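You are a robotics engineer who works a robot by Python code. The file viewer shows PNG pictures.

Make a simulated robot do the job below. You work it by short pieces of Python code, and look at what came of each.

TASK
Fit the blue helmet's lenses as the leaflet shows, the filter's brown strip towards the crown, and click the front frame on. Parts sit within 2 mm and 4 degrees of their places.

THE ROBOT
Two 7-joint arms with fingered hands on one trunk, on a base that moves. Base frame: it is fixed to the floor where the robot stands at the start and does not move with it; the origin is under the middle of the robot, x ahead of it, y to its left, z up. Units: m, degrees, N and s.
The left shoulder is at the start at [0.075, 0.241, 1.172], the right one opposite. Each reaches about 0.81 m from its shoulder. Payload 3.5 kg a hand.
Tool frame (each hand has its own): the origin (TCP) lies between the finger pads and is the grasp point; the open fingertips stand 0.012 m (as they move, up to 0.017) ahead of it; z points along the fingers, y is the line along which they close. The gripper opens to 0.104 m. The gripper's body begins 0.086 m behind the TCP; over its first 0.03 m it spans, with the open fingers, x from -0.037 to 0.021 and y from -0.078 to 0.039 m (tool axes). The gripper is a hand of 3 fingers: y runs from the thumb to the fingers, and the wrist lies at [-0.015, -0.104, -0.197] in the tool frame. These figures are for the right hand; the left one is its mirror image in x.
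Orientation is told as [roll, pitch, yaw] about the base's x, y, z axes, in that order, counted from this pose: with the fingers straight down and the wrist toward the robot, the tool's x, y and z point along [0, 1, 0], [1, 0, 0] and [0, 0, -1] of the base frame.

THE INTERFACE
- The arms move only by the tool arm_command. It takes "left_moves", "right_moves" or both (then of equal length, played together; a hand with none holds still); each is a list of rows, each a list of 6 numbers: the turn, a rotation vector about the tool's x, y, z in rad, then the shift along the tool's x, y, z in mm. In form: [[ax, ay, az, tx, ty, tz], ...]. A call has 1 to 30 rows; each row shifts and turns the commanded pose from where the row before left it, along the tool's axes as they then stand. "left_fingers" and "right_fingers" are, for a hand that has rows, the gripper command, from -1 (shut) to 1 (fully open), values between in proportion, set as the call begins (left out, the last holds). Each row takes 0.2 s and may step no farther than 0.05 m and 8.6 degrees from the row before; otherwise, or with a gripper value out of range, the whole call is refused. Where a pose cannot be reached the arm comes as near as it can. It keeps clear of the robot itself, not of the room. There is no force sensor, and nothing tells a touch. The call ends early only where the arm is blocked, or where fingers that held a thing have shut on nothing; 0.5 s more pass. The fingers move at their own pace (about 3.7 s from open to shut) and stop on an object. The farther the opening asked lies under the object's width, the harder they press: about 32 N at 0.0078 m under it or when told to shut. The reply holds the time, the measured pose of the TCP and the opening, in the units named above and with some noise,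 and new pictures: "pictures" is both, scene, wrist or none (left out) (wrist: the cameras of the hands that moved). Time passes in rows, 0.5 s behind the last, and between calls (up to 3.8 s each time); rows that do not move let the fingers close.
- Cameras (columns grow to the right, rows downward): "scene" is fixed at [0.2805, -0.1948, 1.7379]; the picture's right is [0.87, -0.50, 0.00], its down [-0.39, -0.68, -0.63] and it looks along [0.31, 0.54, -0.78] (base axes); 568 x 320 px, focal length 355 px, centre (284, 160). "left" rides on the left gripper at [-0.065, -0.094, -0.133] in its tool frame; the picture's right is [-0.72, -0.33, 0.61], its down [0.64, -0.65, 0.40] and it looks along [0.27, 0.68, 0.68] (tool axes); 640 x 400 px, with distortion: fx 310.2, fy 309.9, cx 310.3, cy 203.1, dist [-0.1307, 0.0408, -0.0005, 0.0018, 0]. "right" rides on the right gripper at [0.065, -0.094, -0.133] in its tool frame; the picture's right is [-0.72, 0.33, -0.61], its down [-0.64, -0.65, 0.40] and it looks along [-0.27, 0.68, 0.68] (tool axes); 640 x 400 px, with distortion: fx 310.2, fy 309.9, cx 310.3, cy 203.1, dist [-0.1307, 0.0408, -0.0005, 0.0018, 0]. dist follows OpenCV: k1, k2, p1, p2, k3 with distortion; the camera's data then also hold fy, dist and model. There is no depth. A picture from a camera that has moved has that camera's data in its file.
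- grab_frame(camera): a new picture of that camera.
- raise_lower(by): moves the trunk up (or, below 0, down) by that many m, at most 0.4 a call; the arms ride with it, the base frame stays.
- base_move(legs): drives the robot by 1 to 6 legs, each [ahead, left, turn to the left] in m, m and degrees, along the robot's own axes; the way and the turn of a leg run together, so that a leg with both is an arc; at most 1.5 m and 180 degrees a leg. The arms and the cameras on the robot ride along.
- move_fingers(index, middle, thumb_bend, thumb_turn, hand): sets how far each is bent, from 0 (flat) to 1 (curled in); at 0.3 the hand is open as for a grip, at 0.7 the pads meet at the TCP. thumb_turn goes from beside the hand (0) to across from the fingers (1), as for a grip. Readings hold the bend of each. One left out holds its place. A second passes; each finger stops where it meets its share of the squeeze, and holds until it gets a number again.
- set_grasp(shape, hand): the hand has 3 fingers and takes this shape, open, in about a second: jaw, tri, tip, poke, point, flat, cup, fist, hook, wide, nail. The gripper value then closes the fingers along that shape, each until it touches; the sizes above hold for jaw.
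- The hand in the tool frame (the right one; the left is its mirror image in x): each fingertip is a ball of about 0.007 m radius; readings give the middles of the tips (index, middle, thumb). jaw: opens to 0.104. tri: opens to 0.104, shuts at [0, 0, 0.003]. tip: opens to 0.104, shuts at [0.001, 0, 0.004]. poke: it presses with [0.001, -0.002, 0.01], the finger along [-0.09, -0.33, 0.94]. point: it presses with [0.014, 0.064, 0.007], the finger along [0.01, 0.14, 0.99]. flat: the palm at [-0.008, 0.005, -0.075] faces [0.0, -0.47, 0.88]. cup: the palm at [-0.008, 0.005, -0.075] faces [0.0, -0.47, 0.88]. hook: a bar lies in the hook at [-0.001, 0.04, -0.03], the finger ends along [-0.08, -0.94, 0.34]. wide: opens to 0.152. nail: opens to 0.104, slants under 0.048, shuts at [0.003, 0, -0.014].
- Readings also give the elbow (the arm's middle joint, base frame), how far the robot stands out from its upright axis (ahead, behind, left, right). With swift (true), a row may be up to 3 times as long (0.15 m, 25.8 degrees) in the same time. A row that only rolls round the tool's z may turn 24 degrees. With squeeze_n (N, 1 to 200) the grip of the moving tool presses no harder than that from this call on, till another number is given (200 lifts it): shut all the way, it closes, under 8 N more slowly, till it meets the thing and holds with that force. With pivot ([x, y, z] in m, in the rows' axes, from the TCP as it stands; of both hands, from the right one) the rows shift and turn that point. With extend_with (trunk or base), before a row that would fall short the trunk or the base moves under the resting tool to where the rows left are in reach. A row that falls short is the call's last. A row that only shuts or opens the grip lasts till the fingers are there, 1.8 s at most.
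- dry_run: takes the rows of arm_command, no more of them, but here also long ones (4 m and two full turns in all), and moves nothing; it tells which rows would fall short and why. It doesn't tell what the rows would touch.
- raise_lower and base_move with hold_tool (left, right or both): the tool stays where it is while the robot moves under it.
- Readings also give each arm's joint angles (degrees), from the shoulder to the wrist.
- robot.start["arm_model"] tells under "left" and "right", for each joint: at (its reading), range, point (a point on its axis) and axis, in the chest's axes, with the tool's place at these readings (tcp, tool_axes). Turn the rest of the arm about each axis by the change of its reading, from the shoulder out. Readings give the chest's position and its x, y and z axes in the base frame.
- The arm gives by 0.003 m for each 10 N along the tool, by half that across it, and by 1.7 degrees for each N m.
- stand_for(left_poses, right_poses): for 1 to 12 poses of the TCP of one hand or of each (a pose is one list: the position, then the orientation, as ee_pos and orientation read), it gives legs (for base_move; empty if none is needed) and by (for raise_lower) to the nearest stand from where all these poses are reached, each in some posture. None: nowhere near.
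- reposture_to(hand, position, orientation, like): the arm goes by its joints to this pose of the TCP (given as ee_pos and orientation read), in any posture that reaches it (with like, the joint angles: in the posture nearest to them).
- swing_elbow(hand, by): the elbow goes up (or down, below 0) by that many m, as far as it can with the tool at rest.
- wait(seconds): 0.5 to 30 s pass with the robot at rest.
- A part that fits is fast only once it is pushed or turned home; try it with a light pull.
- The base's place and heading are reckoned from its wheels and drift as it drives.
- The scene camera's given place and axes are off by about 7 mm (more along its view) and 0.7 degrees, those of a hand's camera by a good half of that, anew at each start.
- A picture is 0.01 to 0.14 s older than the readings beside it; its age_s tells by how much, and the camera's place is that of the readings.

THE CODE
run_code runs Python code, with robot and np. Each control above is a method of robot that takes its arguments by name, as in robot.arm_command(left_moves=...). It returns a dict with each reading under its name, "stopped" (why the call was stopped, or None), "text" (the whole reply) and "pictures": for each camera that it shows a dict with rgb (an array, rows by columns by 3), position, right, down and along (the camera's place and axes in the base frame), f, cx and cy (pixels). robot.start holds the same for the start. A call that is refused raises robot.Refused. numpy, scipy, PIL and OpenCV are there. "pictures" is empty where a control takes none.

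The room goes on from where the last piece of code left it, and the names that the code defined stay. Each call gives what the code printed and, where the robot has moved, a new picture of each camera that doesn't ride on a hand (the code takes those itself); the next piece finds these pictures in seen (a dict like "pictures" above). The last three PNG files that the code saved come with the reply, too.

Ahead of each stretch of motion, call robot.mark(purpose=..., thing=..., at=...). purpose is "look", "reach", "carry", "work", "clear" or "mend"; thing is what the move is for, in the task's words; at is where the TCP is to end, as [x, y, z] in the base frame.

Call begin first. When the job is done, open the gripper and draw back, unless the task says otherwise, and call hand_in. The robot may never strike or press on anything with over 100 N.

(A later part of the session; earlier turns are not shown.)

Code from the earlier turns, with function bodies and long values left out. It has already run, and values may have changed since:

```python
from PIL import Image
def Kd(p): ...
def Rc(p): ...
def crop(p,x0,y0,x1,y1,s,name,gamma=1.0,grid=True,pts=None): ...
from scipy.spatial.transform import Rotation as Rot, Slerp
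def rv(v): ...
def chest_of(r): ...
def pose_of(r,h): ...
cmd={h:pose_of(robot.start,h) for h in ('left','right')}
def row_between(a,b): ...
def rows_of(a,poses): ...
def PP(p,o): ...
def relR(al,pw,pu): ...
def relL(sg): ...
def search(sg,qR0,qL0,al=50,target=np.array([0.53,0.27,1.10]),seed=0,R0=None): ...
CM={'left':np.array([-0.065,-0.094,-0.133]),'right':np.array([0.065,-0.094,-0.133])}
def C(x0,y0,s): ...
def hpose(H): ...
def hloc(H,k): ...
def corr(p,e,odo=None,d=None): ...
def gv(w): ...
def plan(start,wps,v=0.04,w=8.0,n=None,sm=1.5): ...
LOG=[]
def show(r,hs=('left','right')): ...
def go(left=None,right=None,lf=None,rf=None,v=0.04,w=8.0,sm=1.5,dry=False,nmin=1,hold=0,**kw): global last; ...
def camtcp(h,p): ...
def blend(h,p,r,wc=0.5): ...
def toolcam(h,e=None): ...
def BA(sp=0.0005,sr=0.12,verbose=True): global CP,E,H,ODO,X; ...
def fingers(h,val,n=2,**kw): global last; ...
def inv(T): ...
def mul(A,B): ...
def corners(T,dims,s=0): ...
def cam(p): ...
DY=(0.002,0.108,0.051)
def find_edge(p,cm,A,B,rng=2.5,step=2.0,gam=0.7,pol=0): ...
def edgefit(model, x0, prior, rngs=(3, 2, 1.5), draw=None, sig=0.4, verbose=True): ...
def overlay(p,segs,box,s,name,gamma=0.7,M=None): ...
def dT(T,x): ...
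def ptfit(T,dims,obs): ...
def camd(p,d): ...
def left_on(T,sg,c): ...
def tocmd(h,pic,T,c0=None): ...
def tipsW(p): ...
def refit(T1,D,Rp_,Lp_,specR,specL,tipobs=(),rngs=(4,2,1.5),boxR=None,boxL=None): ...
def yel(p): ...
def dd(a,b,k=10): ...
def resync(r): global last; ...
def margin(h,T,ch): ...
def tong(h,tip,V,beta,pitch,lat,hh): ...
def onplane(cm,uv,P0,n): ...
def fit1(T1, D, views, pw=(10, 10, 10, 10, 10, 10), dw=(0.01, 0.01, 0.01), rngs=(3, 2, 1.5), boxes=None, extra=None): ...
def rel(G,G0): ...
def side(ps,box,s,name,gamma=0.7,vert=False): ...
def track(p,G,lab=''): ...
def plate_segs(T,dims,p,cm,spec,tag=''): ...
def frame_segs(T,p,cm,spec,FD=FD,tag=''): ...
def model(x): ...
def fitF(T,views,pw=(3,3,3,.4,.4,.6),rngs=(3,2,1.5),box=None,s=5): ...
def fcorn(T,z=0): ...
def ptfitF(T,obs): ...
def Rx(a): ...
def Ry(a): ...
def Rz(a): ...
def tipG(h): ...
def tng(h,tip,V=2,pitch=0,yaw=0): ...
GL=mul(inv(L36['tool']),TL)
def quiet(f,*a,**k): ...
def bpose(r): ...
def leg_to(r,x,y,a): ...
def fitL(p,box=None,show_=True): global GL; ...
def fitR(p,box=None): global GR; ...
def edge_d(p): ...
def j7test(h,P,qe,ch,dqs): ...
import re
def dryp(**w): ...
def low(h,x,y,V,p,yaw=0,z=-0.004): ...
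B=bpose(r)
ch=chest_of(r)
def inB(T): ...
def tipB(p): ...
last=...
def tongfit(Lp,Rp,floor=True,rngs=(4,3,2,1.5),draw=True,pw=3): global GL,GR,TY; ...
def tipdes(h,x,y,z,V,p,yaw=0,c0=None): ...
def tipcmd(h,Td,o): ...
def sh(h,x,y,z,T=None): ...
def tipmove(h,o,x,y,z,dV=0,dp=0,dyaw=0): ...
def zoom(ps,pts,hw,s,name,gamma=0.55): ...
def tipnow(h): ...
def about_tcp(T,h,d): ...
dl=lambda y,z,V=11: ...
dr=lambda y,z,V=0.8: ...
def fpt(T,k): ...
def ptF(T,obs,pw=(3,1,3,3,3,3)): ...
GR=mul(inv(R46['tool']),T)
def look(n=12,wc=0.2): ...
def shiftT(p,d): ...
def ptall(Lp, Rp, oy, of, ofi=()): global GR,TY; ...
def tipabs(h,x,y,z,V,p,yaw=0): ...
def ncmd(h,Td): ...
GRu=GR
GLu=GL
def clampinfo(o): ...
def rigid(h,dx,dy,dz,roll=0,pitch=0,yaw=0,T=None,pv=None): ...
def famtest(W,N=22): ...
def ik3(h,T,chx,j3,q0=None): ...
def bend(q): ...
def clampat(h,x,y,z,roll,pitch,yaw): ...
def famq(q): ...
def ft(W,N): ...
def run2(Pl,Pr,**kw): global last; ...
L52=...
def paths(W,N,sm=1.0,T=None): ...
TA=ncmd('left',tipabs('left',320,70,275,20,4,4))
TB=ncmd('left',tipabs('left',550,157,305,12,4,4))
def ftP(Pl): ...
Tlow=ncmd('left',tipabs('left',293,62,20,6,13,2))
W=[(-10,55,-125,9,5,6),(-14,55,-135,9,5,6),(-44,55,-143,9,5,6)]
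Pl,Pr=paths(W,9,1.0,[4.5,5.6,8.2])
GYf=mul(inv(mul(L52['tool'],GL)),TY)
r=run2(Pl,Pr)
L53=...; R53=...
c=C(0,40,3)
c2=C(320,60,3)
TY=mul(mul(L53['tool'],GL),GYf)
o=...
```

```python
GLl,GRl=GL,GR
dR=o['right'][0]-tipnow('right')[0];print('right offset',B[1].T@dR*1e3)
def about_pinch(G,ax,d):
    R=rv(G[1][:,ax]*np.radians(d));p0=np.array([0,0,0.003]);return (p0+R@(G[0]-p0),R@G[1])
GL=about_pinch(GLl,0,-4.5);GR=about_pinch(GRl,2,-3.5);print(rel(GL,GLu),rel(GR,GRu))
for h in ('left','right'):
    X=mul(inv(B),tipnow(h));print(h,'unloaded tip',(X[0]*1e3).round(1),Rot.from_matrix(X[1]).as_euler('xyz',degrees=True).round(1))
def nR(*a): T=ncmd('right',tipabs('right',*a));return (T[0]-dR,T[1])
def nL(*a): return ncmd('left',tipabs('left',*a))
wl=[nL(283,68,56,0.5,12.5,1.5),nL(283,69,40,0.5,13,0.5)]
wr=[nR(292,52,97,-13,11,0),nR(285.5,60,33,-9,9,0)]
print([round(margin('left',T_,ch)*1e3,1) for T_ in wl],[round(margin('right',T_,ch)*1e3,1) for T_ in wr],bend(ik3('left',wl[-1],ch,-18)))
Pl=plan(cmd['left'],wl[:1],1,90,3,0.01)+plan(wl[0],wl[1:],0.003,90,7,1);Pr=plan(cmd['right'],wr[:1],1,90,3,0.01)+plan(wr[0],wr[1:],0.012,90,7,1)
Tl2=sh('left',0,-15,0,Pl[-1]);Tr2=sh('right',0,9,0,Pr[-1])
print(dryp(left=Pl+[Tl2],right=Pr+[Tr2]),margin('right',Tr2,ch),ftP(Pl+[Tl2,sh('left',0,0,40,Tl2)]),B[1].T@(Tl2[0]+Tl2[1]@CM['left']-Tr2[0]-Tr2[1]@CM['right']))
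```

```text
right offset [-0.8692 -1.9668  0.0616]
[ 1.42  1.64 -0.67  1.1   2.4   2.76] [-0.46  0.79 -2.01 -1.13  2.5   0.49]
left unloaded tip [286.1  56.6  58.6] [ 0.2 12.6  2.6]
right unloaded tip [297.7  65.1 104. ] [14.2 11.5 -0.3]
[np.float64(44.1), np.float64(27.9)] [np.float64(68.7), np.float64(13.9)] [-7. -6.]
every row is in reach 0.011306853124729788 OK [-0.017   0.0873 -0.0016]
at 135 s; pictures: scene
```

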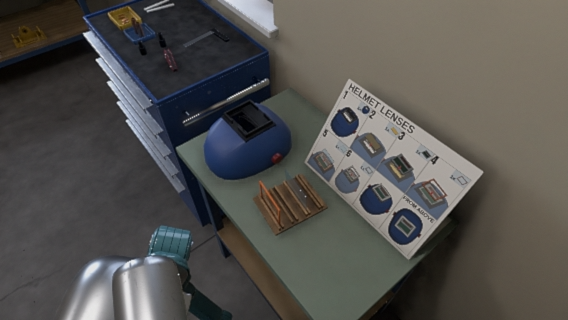

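```python
wl=[nL(283,65.5,56,0.5,12.5,1.5),nL(283,65,36,0.5,13,0.5)]
wr=[nR(292,53,97,-13,11,0),nR(285,60.5,29,-9,9,0)]
Pl=plan(cmd['left'],wl[:1],1,90,3,0.01)+plan(wl[0],wl[1:],0.003,90,7,1);Pr=plan(cmd['right'],wr[:1],1,90,3,0.01)+plan(wr[0],wr[1:],0.012,90,7,1)
robot.mark(purpose='mend',thing='yellow inner lens',at=Pr[-1][0].tolist())
r=run2(Pl,Pr)
if r: L54,R54=look();fitL(L54);crop(R54,0,40,320,360,3,'a.png',0.6);crop(L54,320,60,640,360,3,'b.png',0.6)
```

```text
t 137.9 stopped None
  left [0.2679 0.128  0.1382] [-15.4, 14.3, -37.0] err mm [ 0.8 -1.4  1.2] deg [ 0.1 -0.   0.3] w 0.0011 q [16.6, 6.4, -27.8, 44.4, 22.2, -4.9, 9.7] 
    tips [[-0.0058, 0.0075, 0.0028], [0.0115, 0.0065, 0.003], [0.0002, -0.011, 0.0027]] bend [0.7, 0.7, 0.68, 1.0]
  right [ 0.1628 -0.0111  0.1376] [7.1, 24.6, -27.4] err mm [-1.5  0.9  1.4] deg [-0.1  0.1 -0.1] w 0.0002 q [33.1, -1.1, -70.3, 33.4, -10.7, -25.9, 77.7] 
    tips [[0.0048, 0.0047, 0.0026], [-0.0089, 0.0053, 0.0033], [-0.0001, -0.0089, 0.0026]] bend [0.71, 0.71, 0.68, 1.0]
filter change [ 0.32 -2.28 -2.58  3.17 -0.09 -0.16] tip [-0.0337  0.0058  0.1207] pads [[8.0, 48.4, -17.7], [8.2, 42.8, -34.1], [-10.0, 46.9, -24.8]]
at 138 s; pictures: scene, a.png, b.png
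```

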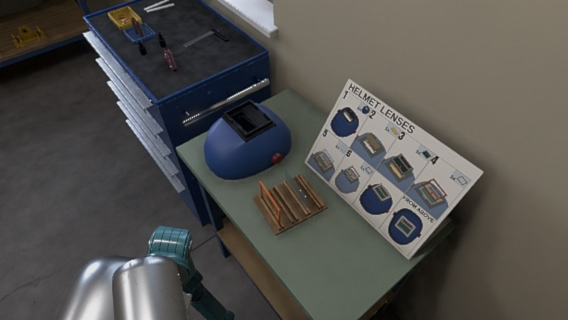

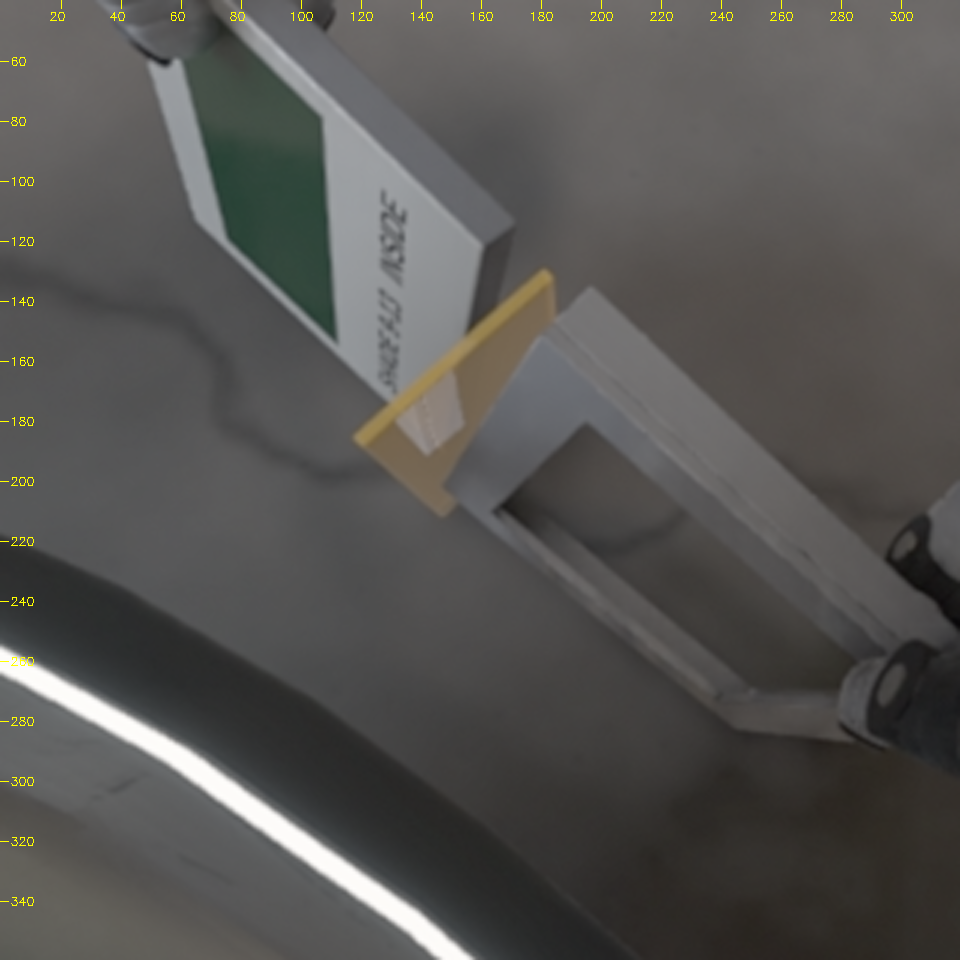

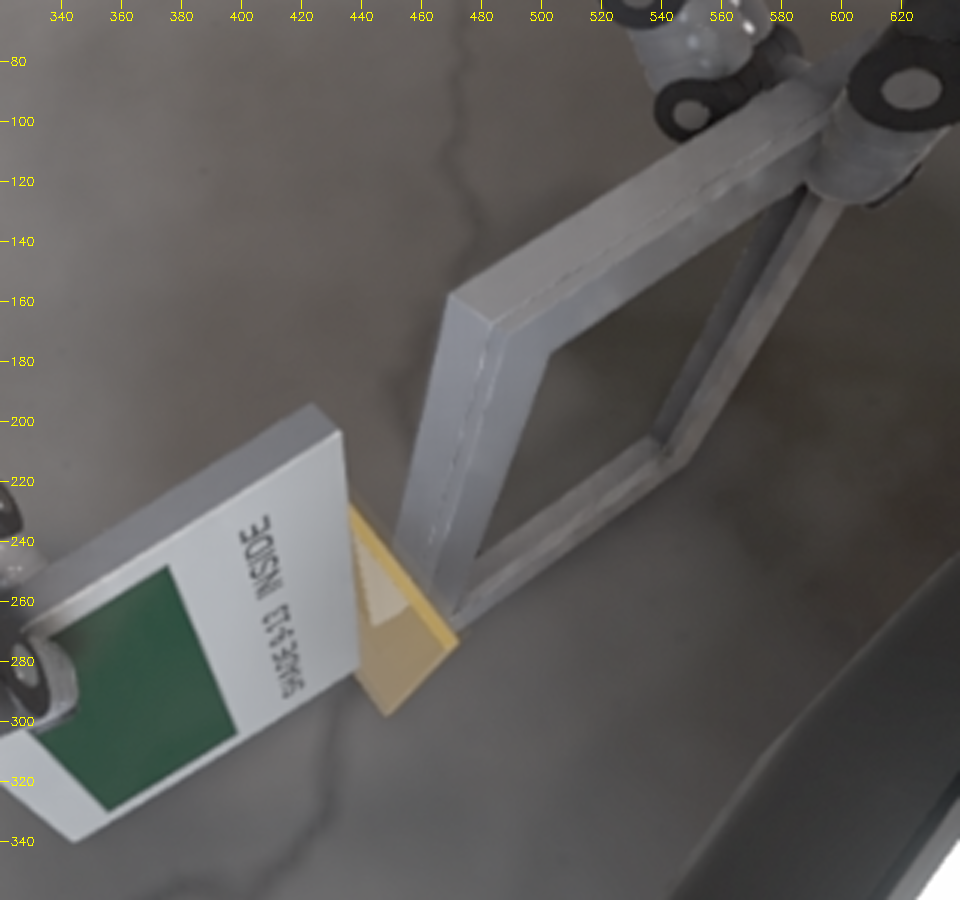

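```python
c=C(0,40,3);c2=C(320,60,3)
o=ptall(L54,R54,[('R',2,-1,c(352,438)),('R',3,1,c(444,519)),('R',1,-1,c(546,268)),('L',2,1,c2(461,640)),('L',3,-1,c2(386,718))],
 [('R','FRt',c(540,333)),('R','FRb',c(590,286)),('R','NLt',c(735,729)),('R','FRi',c(587,423)),('R','FLi',c(493,510)),('R','NLi',c(720,697)),('L','FRi',c2(551,354)),('L','NLi',c2(667,453)),('L','NLt',c2(687,465)),('L','FRt',c2(502,332)),('L','FRb',c2(450,293))],
 [(0,-1,c(482,245)),(0,1,c(514,221)),(1,-1,c(428,456))])
print(rel(GR,GRu),rel(GL,GLl));clampinfo(o)
print('corners',((corners(TY,DY)-B[0])@B[1]).round(3))
```

```text
res [ 0.2  0.1 -1.6 -0.4 -0.7  0.8 -0.6 -0.4  0.6 -1.6 -0.3  0.1  0.4 -0.3  0.4 -0.4  0.2 -0.3  0.3  0.1 -0.6  0.9 -0.5 -0.5  0.4  1.4 -0.6 -1.2  1.   0.8 -0.5
 -0.3 -0.4  0.1 -0.  -0.   2.8 -0.9] 
 cam [ 1.   1.2  1.6 -0.   0.2  0.2] frame change [ 2.2 -2.5  3.6  0.9 -2.6 -1.7]
lens (array([0.2914, 0.0644, 0.0524]), array([-88.8,   0.1,  -1.4])) ends [array([291.4,  65.4,  -1.6]), array([291.5,  63.3, 106.4])]
left tip [282.6  70.1  32.6] [ 3.7 13.1  0.6]
right tip [279.3  63.5  33.7] [10.9  9.3  2.5]
[ 1.87 -1.6   1.52 -0.25 -0.15 -1.16] [ 0.32 -0.47  1.1  -1.33 -0.09 -0.15]
frame tip in filter tip frame [-3.46 -6.59  0.82  6.78 -3.55  2.31] 
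lens centre in it [ 4.1 -4.5 21.7] normal [-0.03  -0.999  0.037] long [ 0.226 -0.043 -0.973]
corners [[ 0.317  0.065 -0.002]
 [ 0.317  0.063  0.106]
 [ 0.266  0.064  0.106]
 [ 0.266  0.066 -0.002]]
at 138 s; pictures: none, as the robot has not moved
```

```python
GRu=GR;GLu=GL
Tl1=tipcmd('left',tipabs('left',273,64.8,20,5,17,-1),o);Tr1=tipcmd('right',tipabs('right',284,62.3,23,-5,9,-1),o)
Tl2=sh('left',0,-1.5,0,about_tcp(Tl1,'left',1.5));Tr2=sh('right',0,1.5,0,about_tcp(Tr1,'right',5.5))
print([round(margin('left',T_,ch)*1e3,1) for T_ in (Tl1,Tl2)],[round(margin('right',T_,ch)*1e3,1) for T_ in (Tr1,Tr2)],bend(ik3('left',Tl2,ch,-25)))
Pl=plan(cmd['left'],[sh('left',0,1.5,0,Tl1),Tl2+(0.001,)],0.004,2,8,1);Pr=plan(cmd['right'],[Tr1,Tr2],0.004,1.8,8,1)
a=dryp(left=Pl,right=Pr);b=ftP(Pl+[sh('left',8*k/6,0,60*k/6,Tl2) for k in range(1,7)]);print(a,b,B[1].T@(Tl1[0]+Tl1[1]@CM['left']-Tr1[0]-Tr1[1]@CM['right']))
```

```text
[np.float64(12.0), np.float64(10.5)] [np.float64(3.2), np.float64(6.8)] [-4. -6.]
every row is in reach OK [-0.0074  0.0695 -0.0056]
at 138 s; pictures: scene
```

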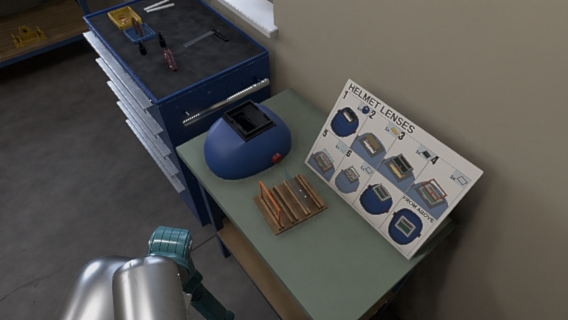

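```python
robot.mark(purpose='mend',thing='yellow inner lens',at=Pr[-1][0].tolist())
r=run2(Pl,Pr)
if r: L55,R55=look();fitL(L55);crop(R55,0,40,320,360,3,'a.png',0.6);crop(L55,320,60,640,360,3,'b.png',0.6)
```

```text
t 140.2 stopped None
  left [0.2628 0.1219 0.1243] [-15.8, 18.2, -39.2] err mm [1.6 0.7 0.5] deg [ 0.3 -0.1  0.1] w 0.0012 q [24.3, 5.8, -38.7, 33.6, 30.2, -4.0, 11.2] 
    tips [[-0.0058, 0.0075, 0.0028], [0.0115, 0.0065, 0.003], [0.001, -0.0115, 0.0032]] bend [0.7, 0.7, 0.68, 1.0]
  right [ 0.1666 -0.0055  0.1362] [6.1, 24.6, -30.1] err mm [-3.1 -2.4  0.6] deg [-0.5  0.7  0.2] w 0.0 q [35.5, -3.0, -79.3, 30.2, -10.0, -27.1, 88.6] 
    tips [[0.0068, 0.0059, 0.0028], [-0.0127, 0.0045, 0.0036], [0.0002, -0.0076, 0.002]] bend [0.7, 0.71, 0.68, 1.0]
filter change [-0.6   1.42 -1.61  1.28 -0.51  0.63] tip [-0.0311  0.0052  0.1194] pads [[9.0, 46.5, -17.2], [8.9, 40.6, -33.5], [-9.6, 44.3, -24.7]]
at 140 s; pictures: scene, a.png, b.png
```

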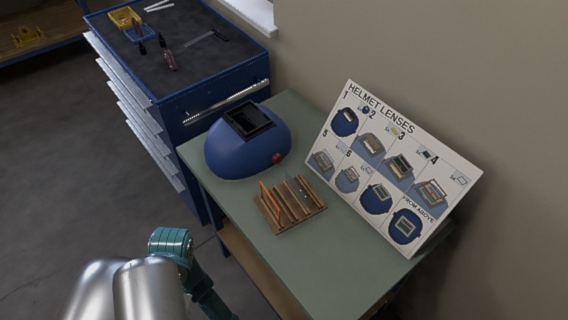

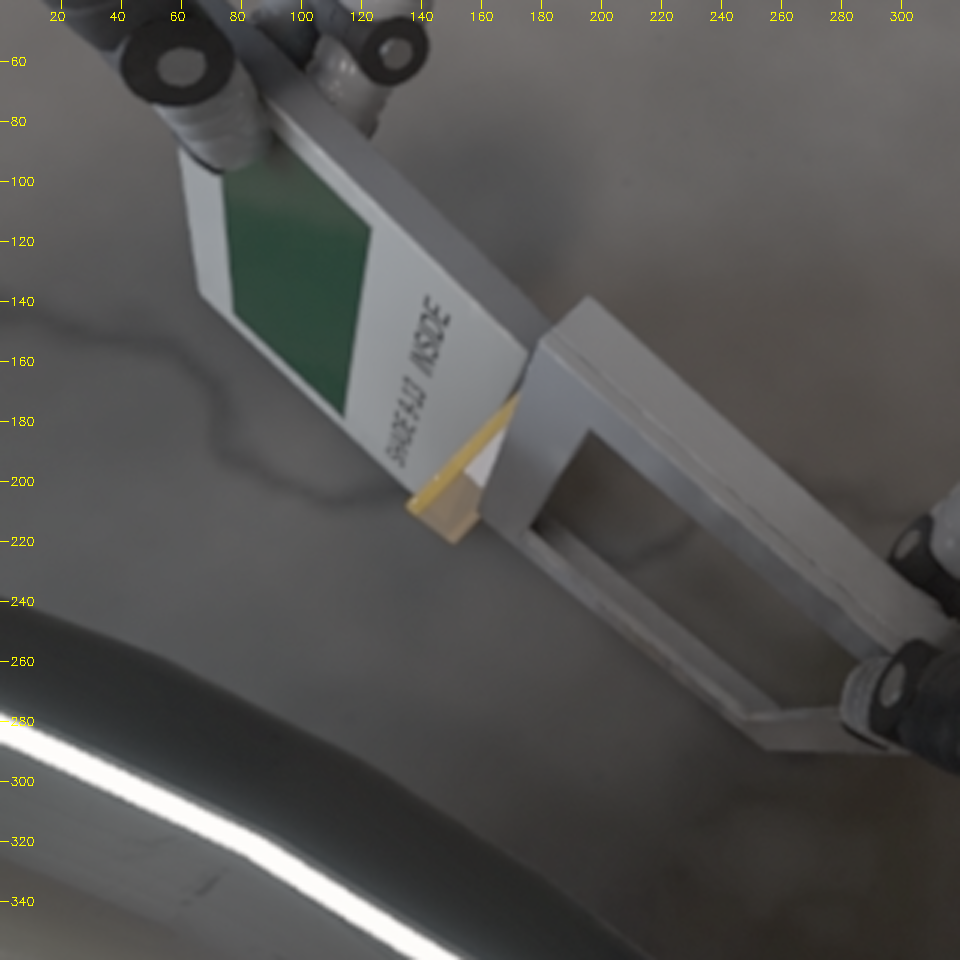

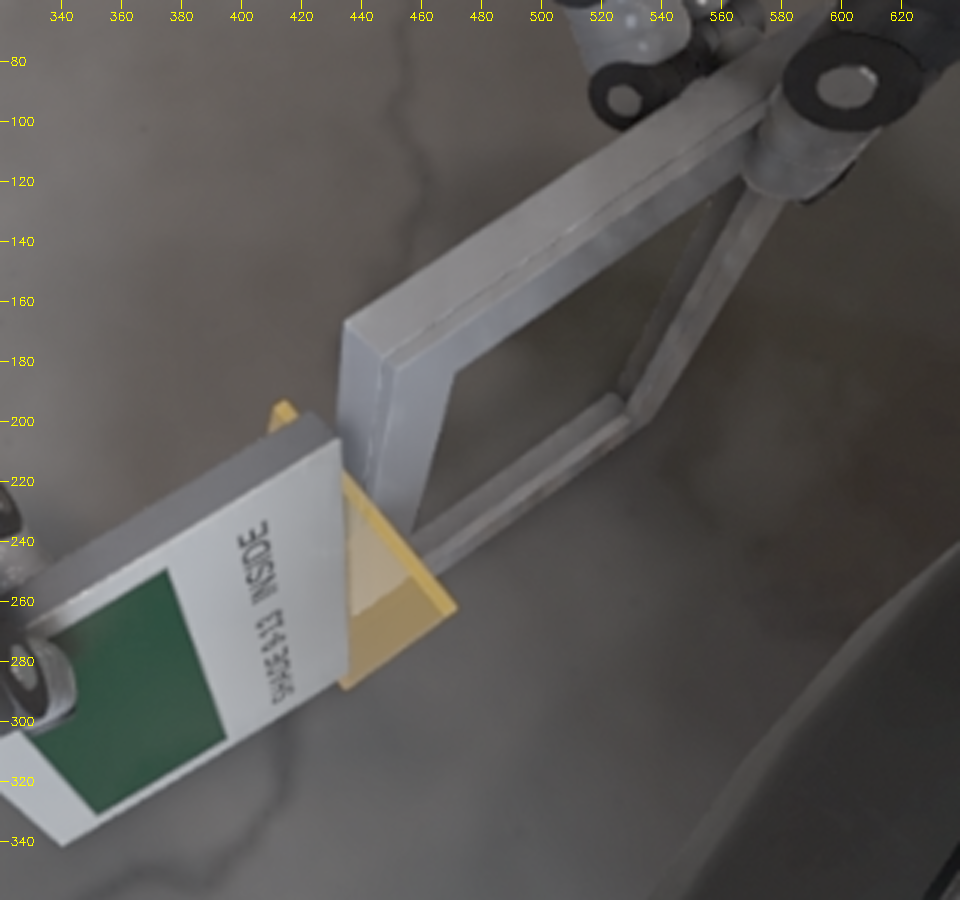

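```python
c=C(0,40,3);c2=C(320,60,3)
o=ptall(L55,R55,[('R',2,-1,c(403,506)),('R',3,1,c(454,545)),('L',2,1,c2(460,608)),('L',3,-1,c2(344,691)),('L',1,1,c2(285,399))],
 [('R','FRt',c(540,343)),('R','FRb',c(589,296)),('R','NLt',c(766,749)),('R','FRi',c(589,431)),('R','FLi',c(528,529)),('R','NLi',c(748,714)),('L','FRi',c2(455,374)),('L','NLi',c2(622,405)),('L','NLt',c2(637,427)),('L','FRt',c2(395,372)),('L','FRb',c2(344,322))],
 [(2,-1,c(198,291))])
print(rel(GR,GRu),rel(GL,GLu));clampinfo(o)
Pl=plan(cmd['left'],[sh('left',10,0,60)],0.012,2,7,2);Pr=plan(cmd['right'],[sh('right',10,0,60)],0.012,2,7,2)
b=ftP(Pl);print(b)
def pair(name='a.png'):
    global Lc,Rc
    Lp_=Lc;Lc,Rc=look();fitL(Lc);ims=[]
    for p in (Lp_,Lc): crop(p,380,150,520,340,4,name,0.6);ims.append(np.array(Image.open(name)))
    Image.fromarray(np.hstack(ims)).save(name);crop(Rc,40,60,280,300,3,'b.png',0.6)
Lc,Rc=L55,R55
if b=='OK':
    robot.mark(purpose='mend',thing='yellow inner lens',at=Pr[-1][0].tolist())
    r=run2(Pl,Pr);pair()
```

```text
res [ 0.2  0.4 -0.8 -0.5 -0.4  0.2  0.6 -0.7 -0.  -0.1 -0.7 -0.1  0.1  0.3  0.6 -1.1  0.6 -0.2 -0.1 -0.1 -0.2  0.8 -0.4 -0.3 -0.9  4.4  1.2 -3.4  0.3 -0.2 -0.
 -0.1  0.2  0.3] 
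 cam [-0.5  1.8  1.5  0.3  0.  -0.3] frame change [-5.5  1.8 -1.2 -1.3  1.4  4.7]
lens (array([0.2906, 0.0607, 0.0542]), array([-84.9,  -0.2,  -1.5])) ends [array([290.9,  65.5,   0.4]), array([290.3,  55.9, 108. ])]
left tip [271.9  65.5  21.3] [ 4.7 16.5 -2.1]
right tip [285.   62.4  22.5] [ 5.3  8.  -1. ]
[-5.49  1.78 -1.21 -1.27  1.39  4.75] [-0.6   1.42 -1.61  1.28 -0.51  0.63]
frame tip in filter tip frame [12.3  -2.17  5.19  0.4  -8.36  1.77] 
lens centre in it [ 8.7 -1.1 37.2] normal [ 0.034 -0.999 -0.001] long [ 0.285  0.011 -0.958]
OK
t 142.0 stopped None
  left [0.2714 0.1164 0.1851] [-15.9, 18.1, -39.2] err mm [1.9 0.7 1.3] deg [ 0.1 -0.1  0.2] w 0.0012 q [9.2, 8.1, -22.4, 67.5, 14.5, -24.9, 13.1] 
    tips [[-0.0058, 0.0075, 0.0028], [0.0124, 0.0059, 0.0031], [0.001, -0.0115, 0.0032]] bend [0.7, 0.7, 0.68, 1.0]
  right [ 0.176  -0.0109  0.196 ] [6.1, 24.6, -30.1] err mm [-2.  -2.3  0.4] deg [-0.5  0.7  0.2] w 0.0 q [34.3, 11.0, -78.0, 64.4, -3.8, -46.9, 81.2] 
    tips [[0.0077, 0.0059, 0.0038], [-0.0127, 0.0045, 0.0036], [0.0003, -0.0068, 0.0014]] bend [0.7, 0.71, 0.68, 1.0]
Traceback (most recent call last):
  File "code131", line 10, in pair
    Lp_=Lc;Lc,Rc=look();fitL(Lc);ims=[]
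                 ~~~~^^
  File "code105", line 2, in look
    return blend('left',grab('left',n),last,wc),blend('right',grab('right',n),last,wc)
           ~~~~~^^^^^^^^^^^^^^^^^^^^^^^^^^^^^^^
  File "code18", line 3, in blend
    a1,A1=camtcp(h,p);a2,A2=pose_of(r,h);a0,A0=cmd[h][:2];w=[wc,(1-wc)/2,(1-wc)/2]
          ~~~~~~^^^^^
  File "code15", line 6, in camtcp
    A=orth(Rc(p))@CR[h].T;return p['position']-A@CM[h],A
           ~~^^^
TypeError: 'dict' object is not callable
at 142 s; pictures: scene
```

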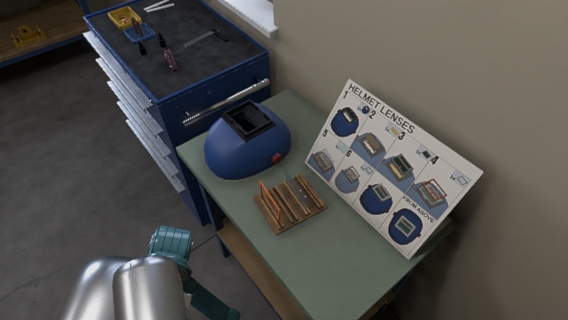

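```python
def Rc(p): return np.c_[p['right'],p['down'],p['along']]
Lnow,Rnow=L55,R55
def pair(name='a.png'):
    global Lnow,Rnow
    Lp_=Lnow;Lnow,Rnow=look();fitL(Lnow);ims=[]
    for p in (Lp_,Lnow): crop(p,380,150,520,340,4,name,0.6);ims.append(np.array(Image.open(name)))
    Image.fromarray(np.hstack(ims)).save(name);crop(Rnow,40,60,280,300,3,'b.png',0.6)
pair();print(Lnow['raw'][0],last['left_ee_pos'])
```

```text
filter change [ 1.28 -2.33 -0.67  1.11  1.41 -0.09] tip [-0.0283  0.0075  0.1218] pads [[8.0, 48.5, -17.3], [7.9, 41.9, -34.3], [-10.4, 46.2, -25.2]]
[0.27   0.118  0.1829] [0.2714, 0.1164, 0.1851]
at 142 s; pictures: a.png, b.png
```

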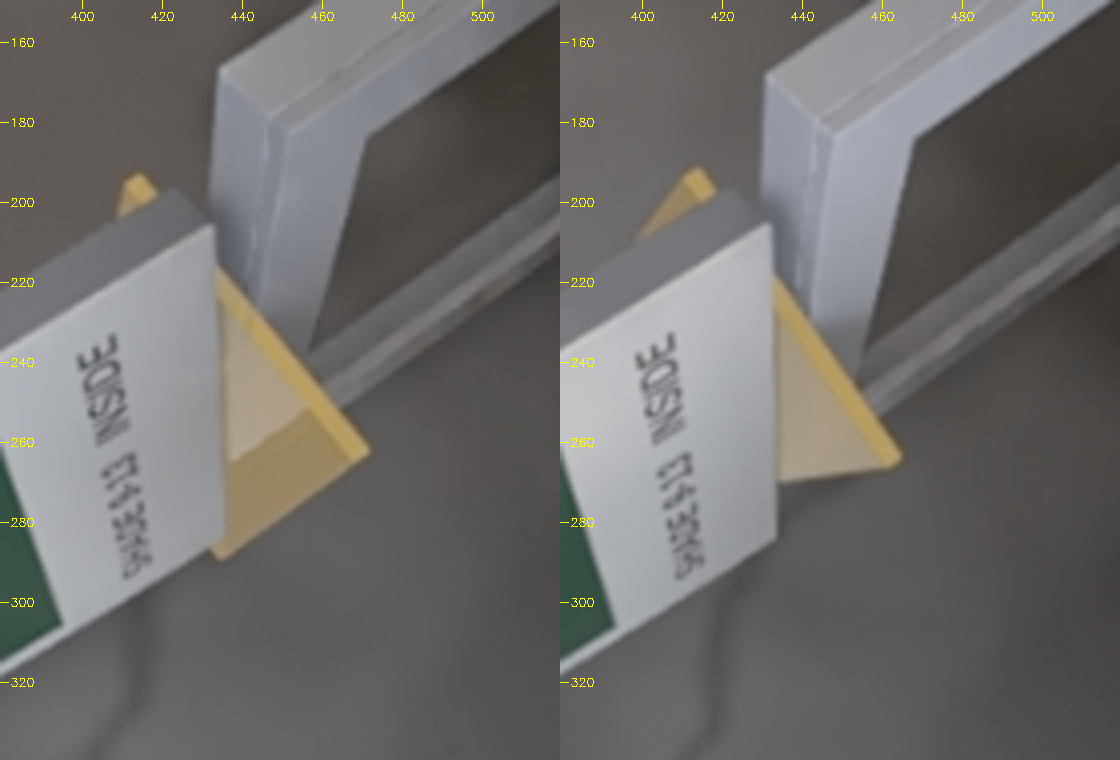

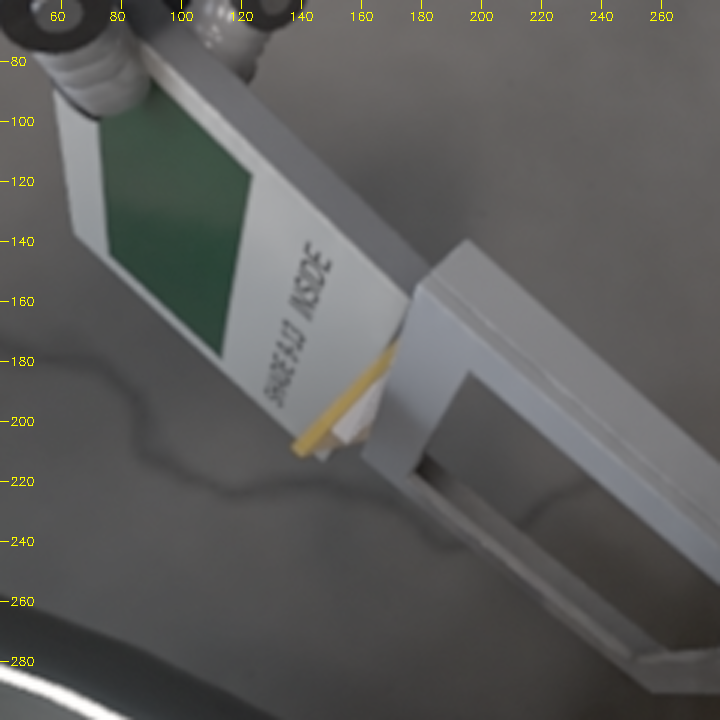

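```python
L56,R56=Lnow,Rnow;c=C(40,60,3);c2=C(380-140,150,4)
TY=rigid('left',10,0,60,0,-10,0,T=TY,pv=TY[0]+[0,0,0.054])
o=ptall(L56,R56,[('R',2,-1,c(290,448)),('L',2,1,c2(903,457)),('L',1,1,c2(699,165)),('L',1,-1,c2(683,175))],
 [('R','FRt',c(418,285)),('R','FRb',c(467,238)),('R','NLt',c(652,692)),('R','FRi',c(469,372)),('R','FLi',c(412,473)),('R','FLt',c(362,457)),('L','FRi',c2(915,139)),('L','FRt',c2(833,136)),('L','FRb',c2(766,73))],
 [(2,-1,c(74,235)),(1,-1,c(324,462)),(0,-1,c(410,301))])
def lensedge(p,spec,pw=(.5,3,3,8,.5,.5)):
    global TY
    TY=fit1(TY,DY,[(p,spec)],pw=pw,rngs=(4,3,2,1.5));overlay(p,plate_segs(TY,DY,p,cam(p),spec),(380,150,520,340),5,'a.png')
spYc=[('right',0.03,0.17),('right',0.5,0.97),('bot',0.03,0.6),('top',0.75,0.97)]
lensedge(L56,spYc);print(inB(TY));clampinfo(o);print(rel(GR,GRu))
def topinfo(o): print('lens top mid in filter tip frame',(o['left'][1].T@(TY[0]-TY[1][:,1]*0.054-o['left'][0])*1e3).round(1))
topinfo(o)
```

```text
res [ 0.1 -0.2  0.1  0.  -0.5  0.3  0.6 -0.2 -0.4 -0.2 -0.   0.4 -0.1 -0.2  0.4 -0.2 -0.8  1.6  0.8 -1.2 -0.1 -0.3  0.1  0.1 -0.1 -0.1 -0.5 -0.1  0.3 -0.   0.4
  0.2] 
 cam [ 1.   1.3  0.7  0.  -0.1  0. ] frame change [-0.9  1.6 -0.1  0.9 -0.5  1.2]
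lens (array([0.3199, 0.0514, 0.118 ]), array([-97. , -21. ,  -0.4])) ends [array([339.1,  44.7,  68. ]), array([300.8,  58.1, 168. ])]
left tip [283.8  67.7  77.7] [ 6.2 16.4 -0.6]
right tip [294.3  60.8  80.3] [ 4.2  9.2 -0.8]
Lright:4/0.06/0.00 Lright:20/-0.07/0.09 Lbot:3/0.01/0.68
[ 0.11  0.22  1.98  1.08  0.09  0.01 -0.   -0.   -0.    0.    0.    0.    0.    0.    0.  ] [0.39 2.51 1.97 2.88 0.4  0.4  0.01 0.01 0.01]
(array([0.3218, 0.0512, 0.1185]), array([-97. , -22.1,  -0.4]))
frame tip in filter tip frame [ 9.38 -6.2   6.12 -1.88 -7.26  0.45] 
lens centre in it [ 25.1 -10.7  51.4] normal [-0.073 -0.977  0.202] long [ 0.618 -0.203 -0.759]
[-6.52  3.32 -1.31 -0.29  0.95  5.9 ]
lens top mid in filter tip frame [-8.3  0.3 92.4]
at 142 s; pictures: a.png
```

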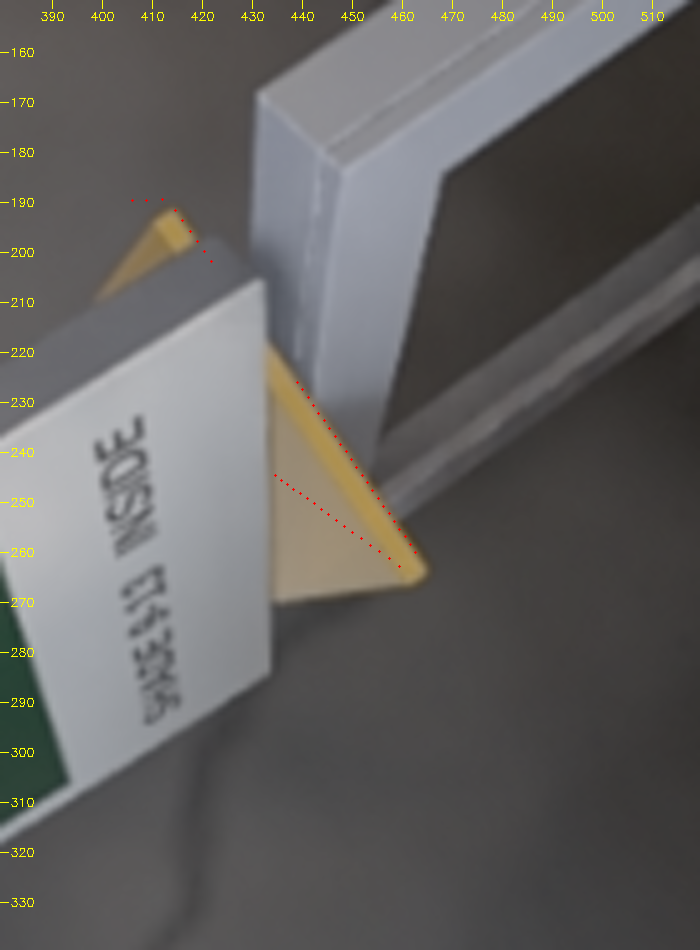

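```python
def lensface(p,x):
    F=mul(p['tool'],tipG('left'))
    R=Rz(x[4])@Rx(x[3])@Ry(x[2])@np.array([[0,-1,0],[0,0,-1],[1,0,0]],float).T
    return mul(F,(np.array([x[0],-1+x[5],x[1]])/1e3+R[:,1]*0.054,R))
xY=np.array([-7,89,-26,0,0,0.])
def trackY(p,spec=None,rngs=(8,5,3,2,1.5),name='c.png'):
    global xY,TY
    spec=spec or spYc;x0=xY.copy();model=lambda x:plate_segs(lensface(p,x),DY,p,cam(p),spec)
    xY,sd,M=edgefit(model,x0,lambda x:np.r_[(x[:3]-x0[:3])/8,x[3]/1,x[4]/1.5,x[5]/0.6],rngs)
    TY=lensface(p,xY);print('lens top mid x,s / turn',xY.round(1),sd.round(1),inB(TY));overlay(p,model(xY),(380,150,520,340),4,name,M=M)
trackY(L56)
```

```text
right:4/-0.02/0.05 right:21/-0.01/0.11 bot:14/0.01/0.01 top:6/0.00/0.00
lens top mid x,s / turn [ -7.3  89.2 -26.7   0.1  -0.2   0. ] [0.4 0.8 0.4 0.6 0.5 0.3] (array([0.3115, 0.0621, 0.1119]), array([-84. , -10.1,  -3.6]))
at 142 s; pictures: c.png
```

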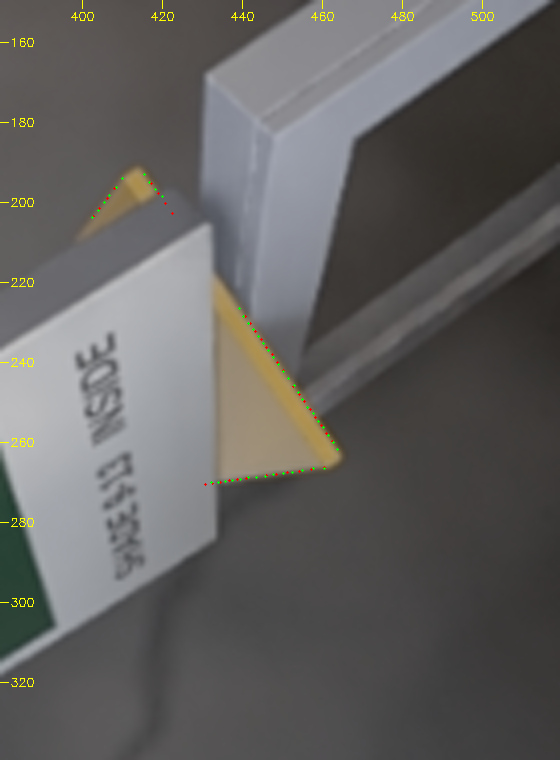

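```python
Pl=plan(cmd['left'],[sh('left',5,0,140)],0.012,2,8,3);Pr=plan(cmd['right'],[sh('right',5,0,140)],0.012,2,8,3)
robot.mark(purpose='mend',thing='yellow inner lens',at=Pr[-1][0].tolist())
r=run2(Pl,Pr)
if r: pair();trackY(Lnow);print(r['chest position'],r['left_elbow'],r['right_elbow'])
```

```text
t 144.0 stopped None
  left [0.2747 0.1127 0.3227] [-15.9, 18.2, -39.2] err mm [ 1.  -0.2 -1.1] deg [0.2 0.  0.2] w 0.0009 q [-4.2, 15.3, -21.4, 110.0, 7.5, -51.8, 24.1] 
    tips [[-0.005, 0.0071, 0.0031], [0.0128, 0.0058, 0.0023], [0.001, -0.0115, 0.0032]] bend [0.7, 0.71, 0.68, 1.0]
  right [ 0.1809 -0.0135  0.3342] [6.4, 24.3, -30.1] err mm [-1.3 -2.2 -1.4] deg [-0.4  0.3  0. ] w 0.0 q [36.0, 23.5, -77.7, 105.3, 1.3, -75.7, 79.4] 
    tips [[0.0061, 0.0062, 0.0041], [-0.0127, 0.0045, 0.0036], [0.0003, -0.0068, 0.0014]] bend [0.7, 0.71, 0.68, 1.0]
filter change [ 0.24 -0.14 -0.9   0.51  2.42 -0.62] tip [-0.0266  0.0089  0.1217] pads [[7.6, 48.0, -17.2], [8.6, 42.4, -34.1], [-10.1, 46.0, -25.2]]
right:3/0.02/0.00 right:19/-0.11/0.09 bot:12/-0.12/0.38 top:5/-0.02/0.20
lens top mid x,s / turn [ -6.1  87.3 -27.7  -0.8  -1.6  -0.4] [0.5 0.8 0.5 0.7 0.6 0.3] (array([0.3193, 0.0608, 0.2472]), array([-84. , -10.6,  -2.6]))
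[0.0795, 0.0915, 0.9065] [0.1485, 0.4152, 0.6338] [-0.0507, -0.2244, 0.6103]
at 144 s; pictures: scene, a.png, b.png, c.png
```

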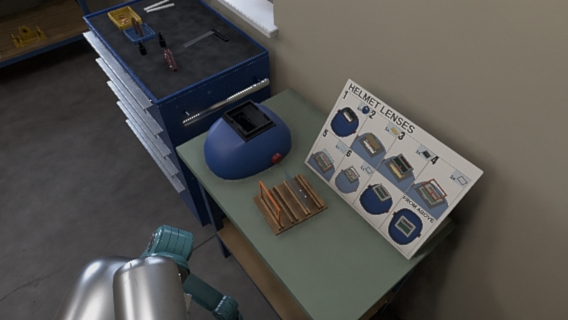

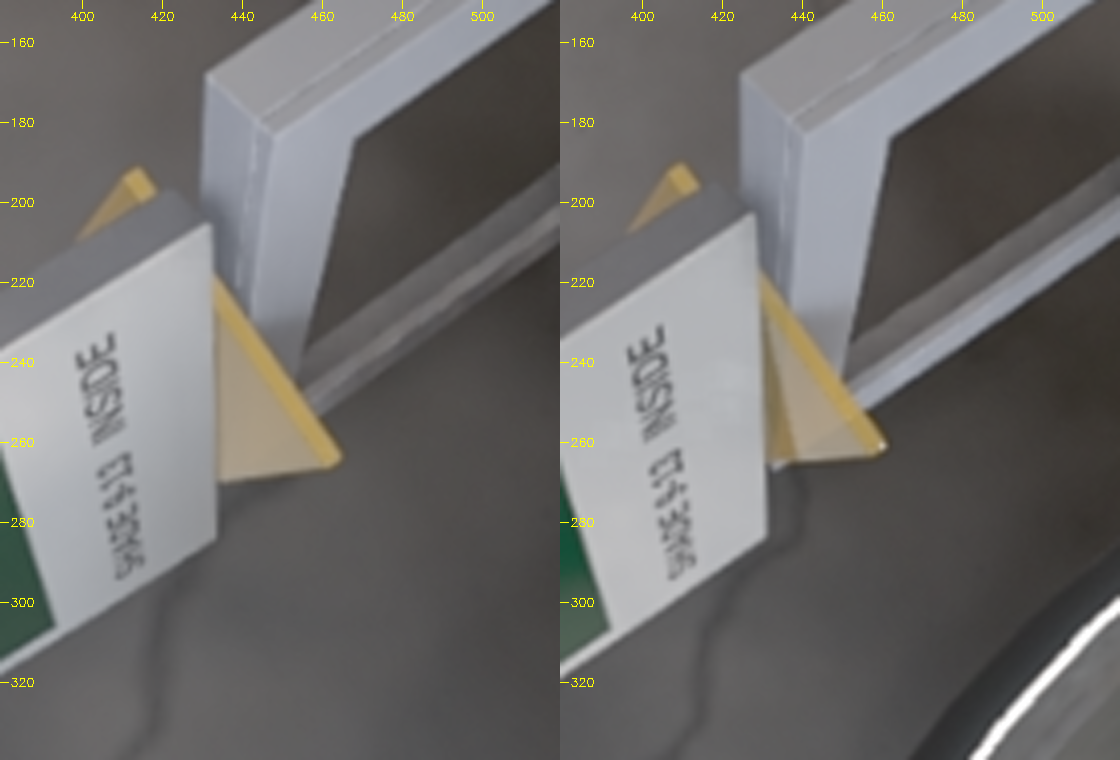

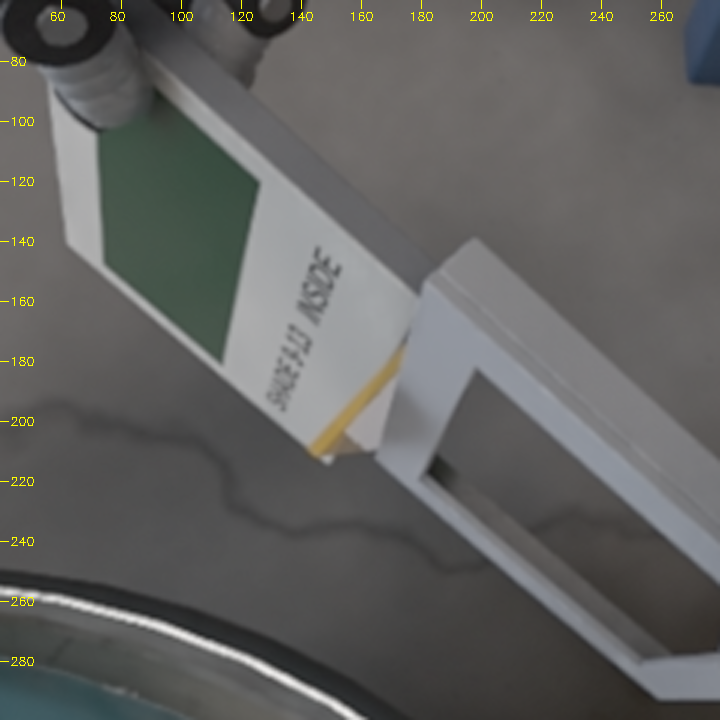

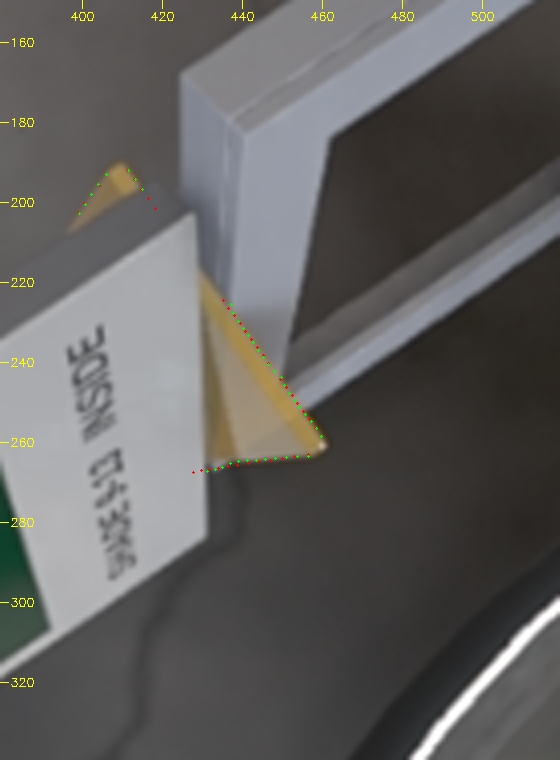

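```python
def trunk(by):
    global last,ch
    z0=last['chest position'][2]
    robot.mark(purpose='mend',thing='yellow inner lens',at=(cmd['left'][0]+[0,0,by]).tolist())
    r=robot.raise_lower(by=by);last=r;ch=chest_of(r)
    for h in cmd: cmd[h]=(cmd[h][0]+[0,0,by],cmd[h][1])
    LOG.append((r,dict(cmd)));show(r);print('chest',r['chest position'],r['trunk travel left (down, up)'],r['left_elbow'],r['right_elbow']);return r
def relhands(): 
    a=pose_of(last,'left');b=pose_of(last,'right');print('hands apart',(B[1].T@(a[0]-b[0]+Lnow['raw'][0]-Rnow['raw'][0])*500).round(1))
relhands()
r=trunk(0.15);pair();trackY(Lnow);relhands()
```

```text
hands apart [  7.8 155.7 -12. ]
t 146.4 stopped None
  left [0.2745 0.1119 0.4733] [-15.7, 18.0, -39.5] err mm [ 0.8 -1.  -0.5] deg [ 0.2 -0.3 -0.2] w 0.0015 q [-4.4, 13.1, -20.7, 102.6, 12.0, -56.4, 21.2] 
    tips [[-0.005, 0.0071, 0.0031], [0.0102, 0.0058, 0.0034], [-0.0001, -0.0115, 0.0028]] bend [0.7, 0.71, 0.68, 1.0]
  right [ 0.1808 -0.0128  0.4838] [6.4, 24.5, -29.9] err mm [-1.4 -1.5 -1.8] deg [-0.3  0.4  0.2] w 0.0 q [11.6, 10.6, -47.8, 97.5, -1.7, -74.0, 49.6] 
    tips [[0.0062, 0.0057, 0.0038], [-0.0127, 0.0045, 0.0036], [0.0003, -0.0068, 0.0014]] bend [0.7, 0.71, 0.68, 1.0]
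chest [0.0191, 0.1306, 1.0573] [-0.15, 0.604] [0.1343, 0.4117, 0.7653] [-0.1193, -0.1088, 0.7477]
filter change [-0.05  0.14 -0.03  0.25 -0.65  0.43] tip [-0.0264  0.0087  0.1217] pads [[7.9, 47.7, -17.4], [8.2, 42.0, -31.6], [-10.1, 46.6, -24.4]]
right:3/0.05/0.00 right:20/-0.09/0.10 bot:12/-0.10/0.28 top:5/-0.01/0.16
lens top mid x,s / turn [ -6.3  87.2 -27.8  -1.1  -0.8  -0.4] [0.5 0.8 0.6 0.7 0.6 0.3] (array([0.3184, 0.0611, 0.3977]), array([-83.9, -11.3,  -2.8]))
hands apart [  7.9 156.3 -10.5]
at 147 s; pictures: scene, a.png, b.png, c.png
```

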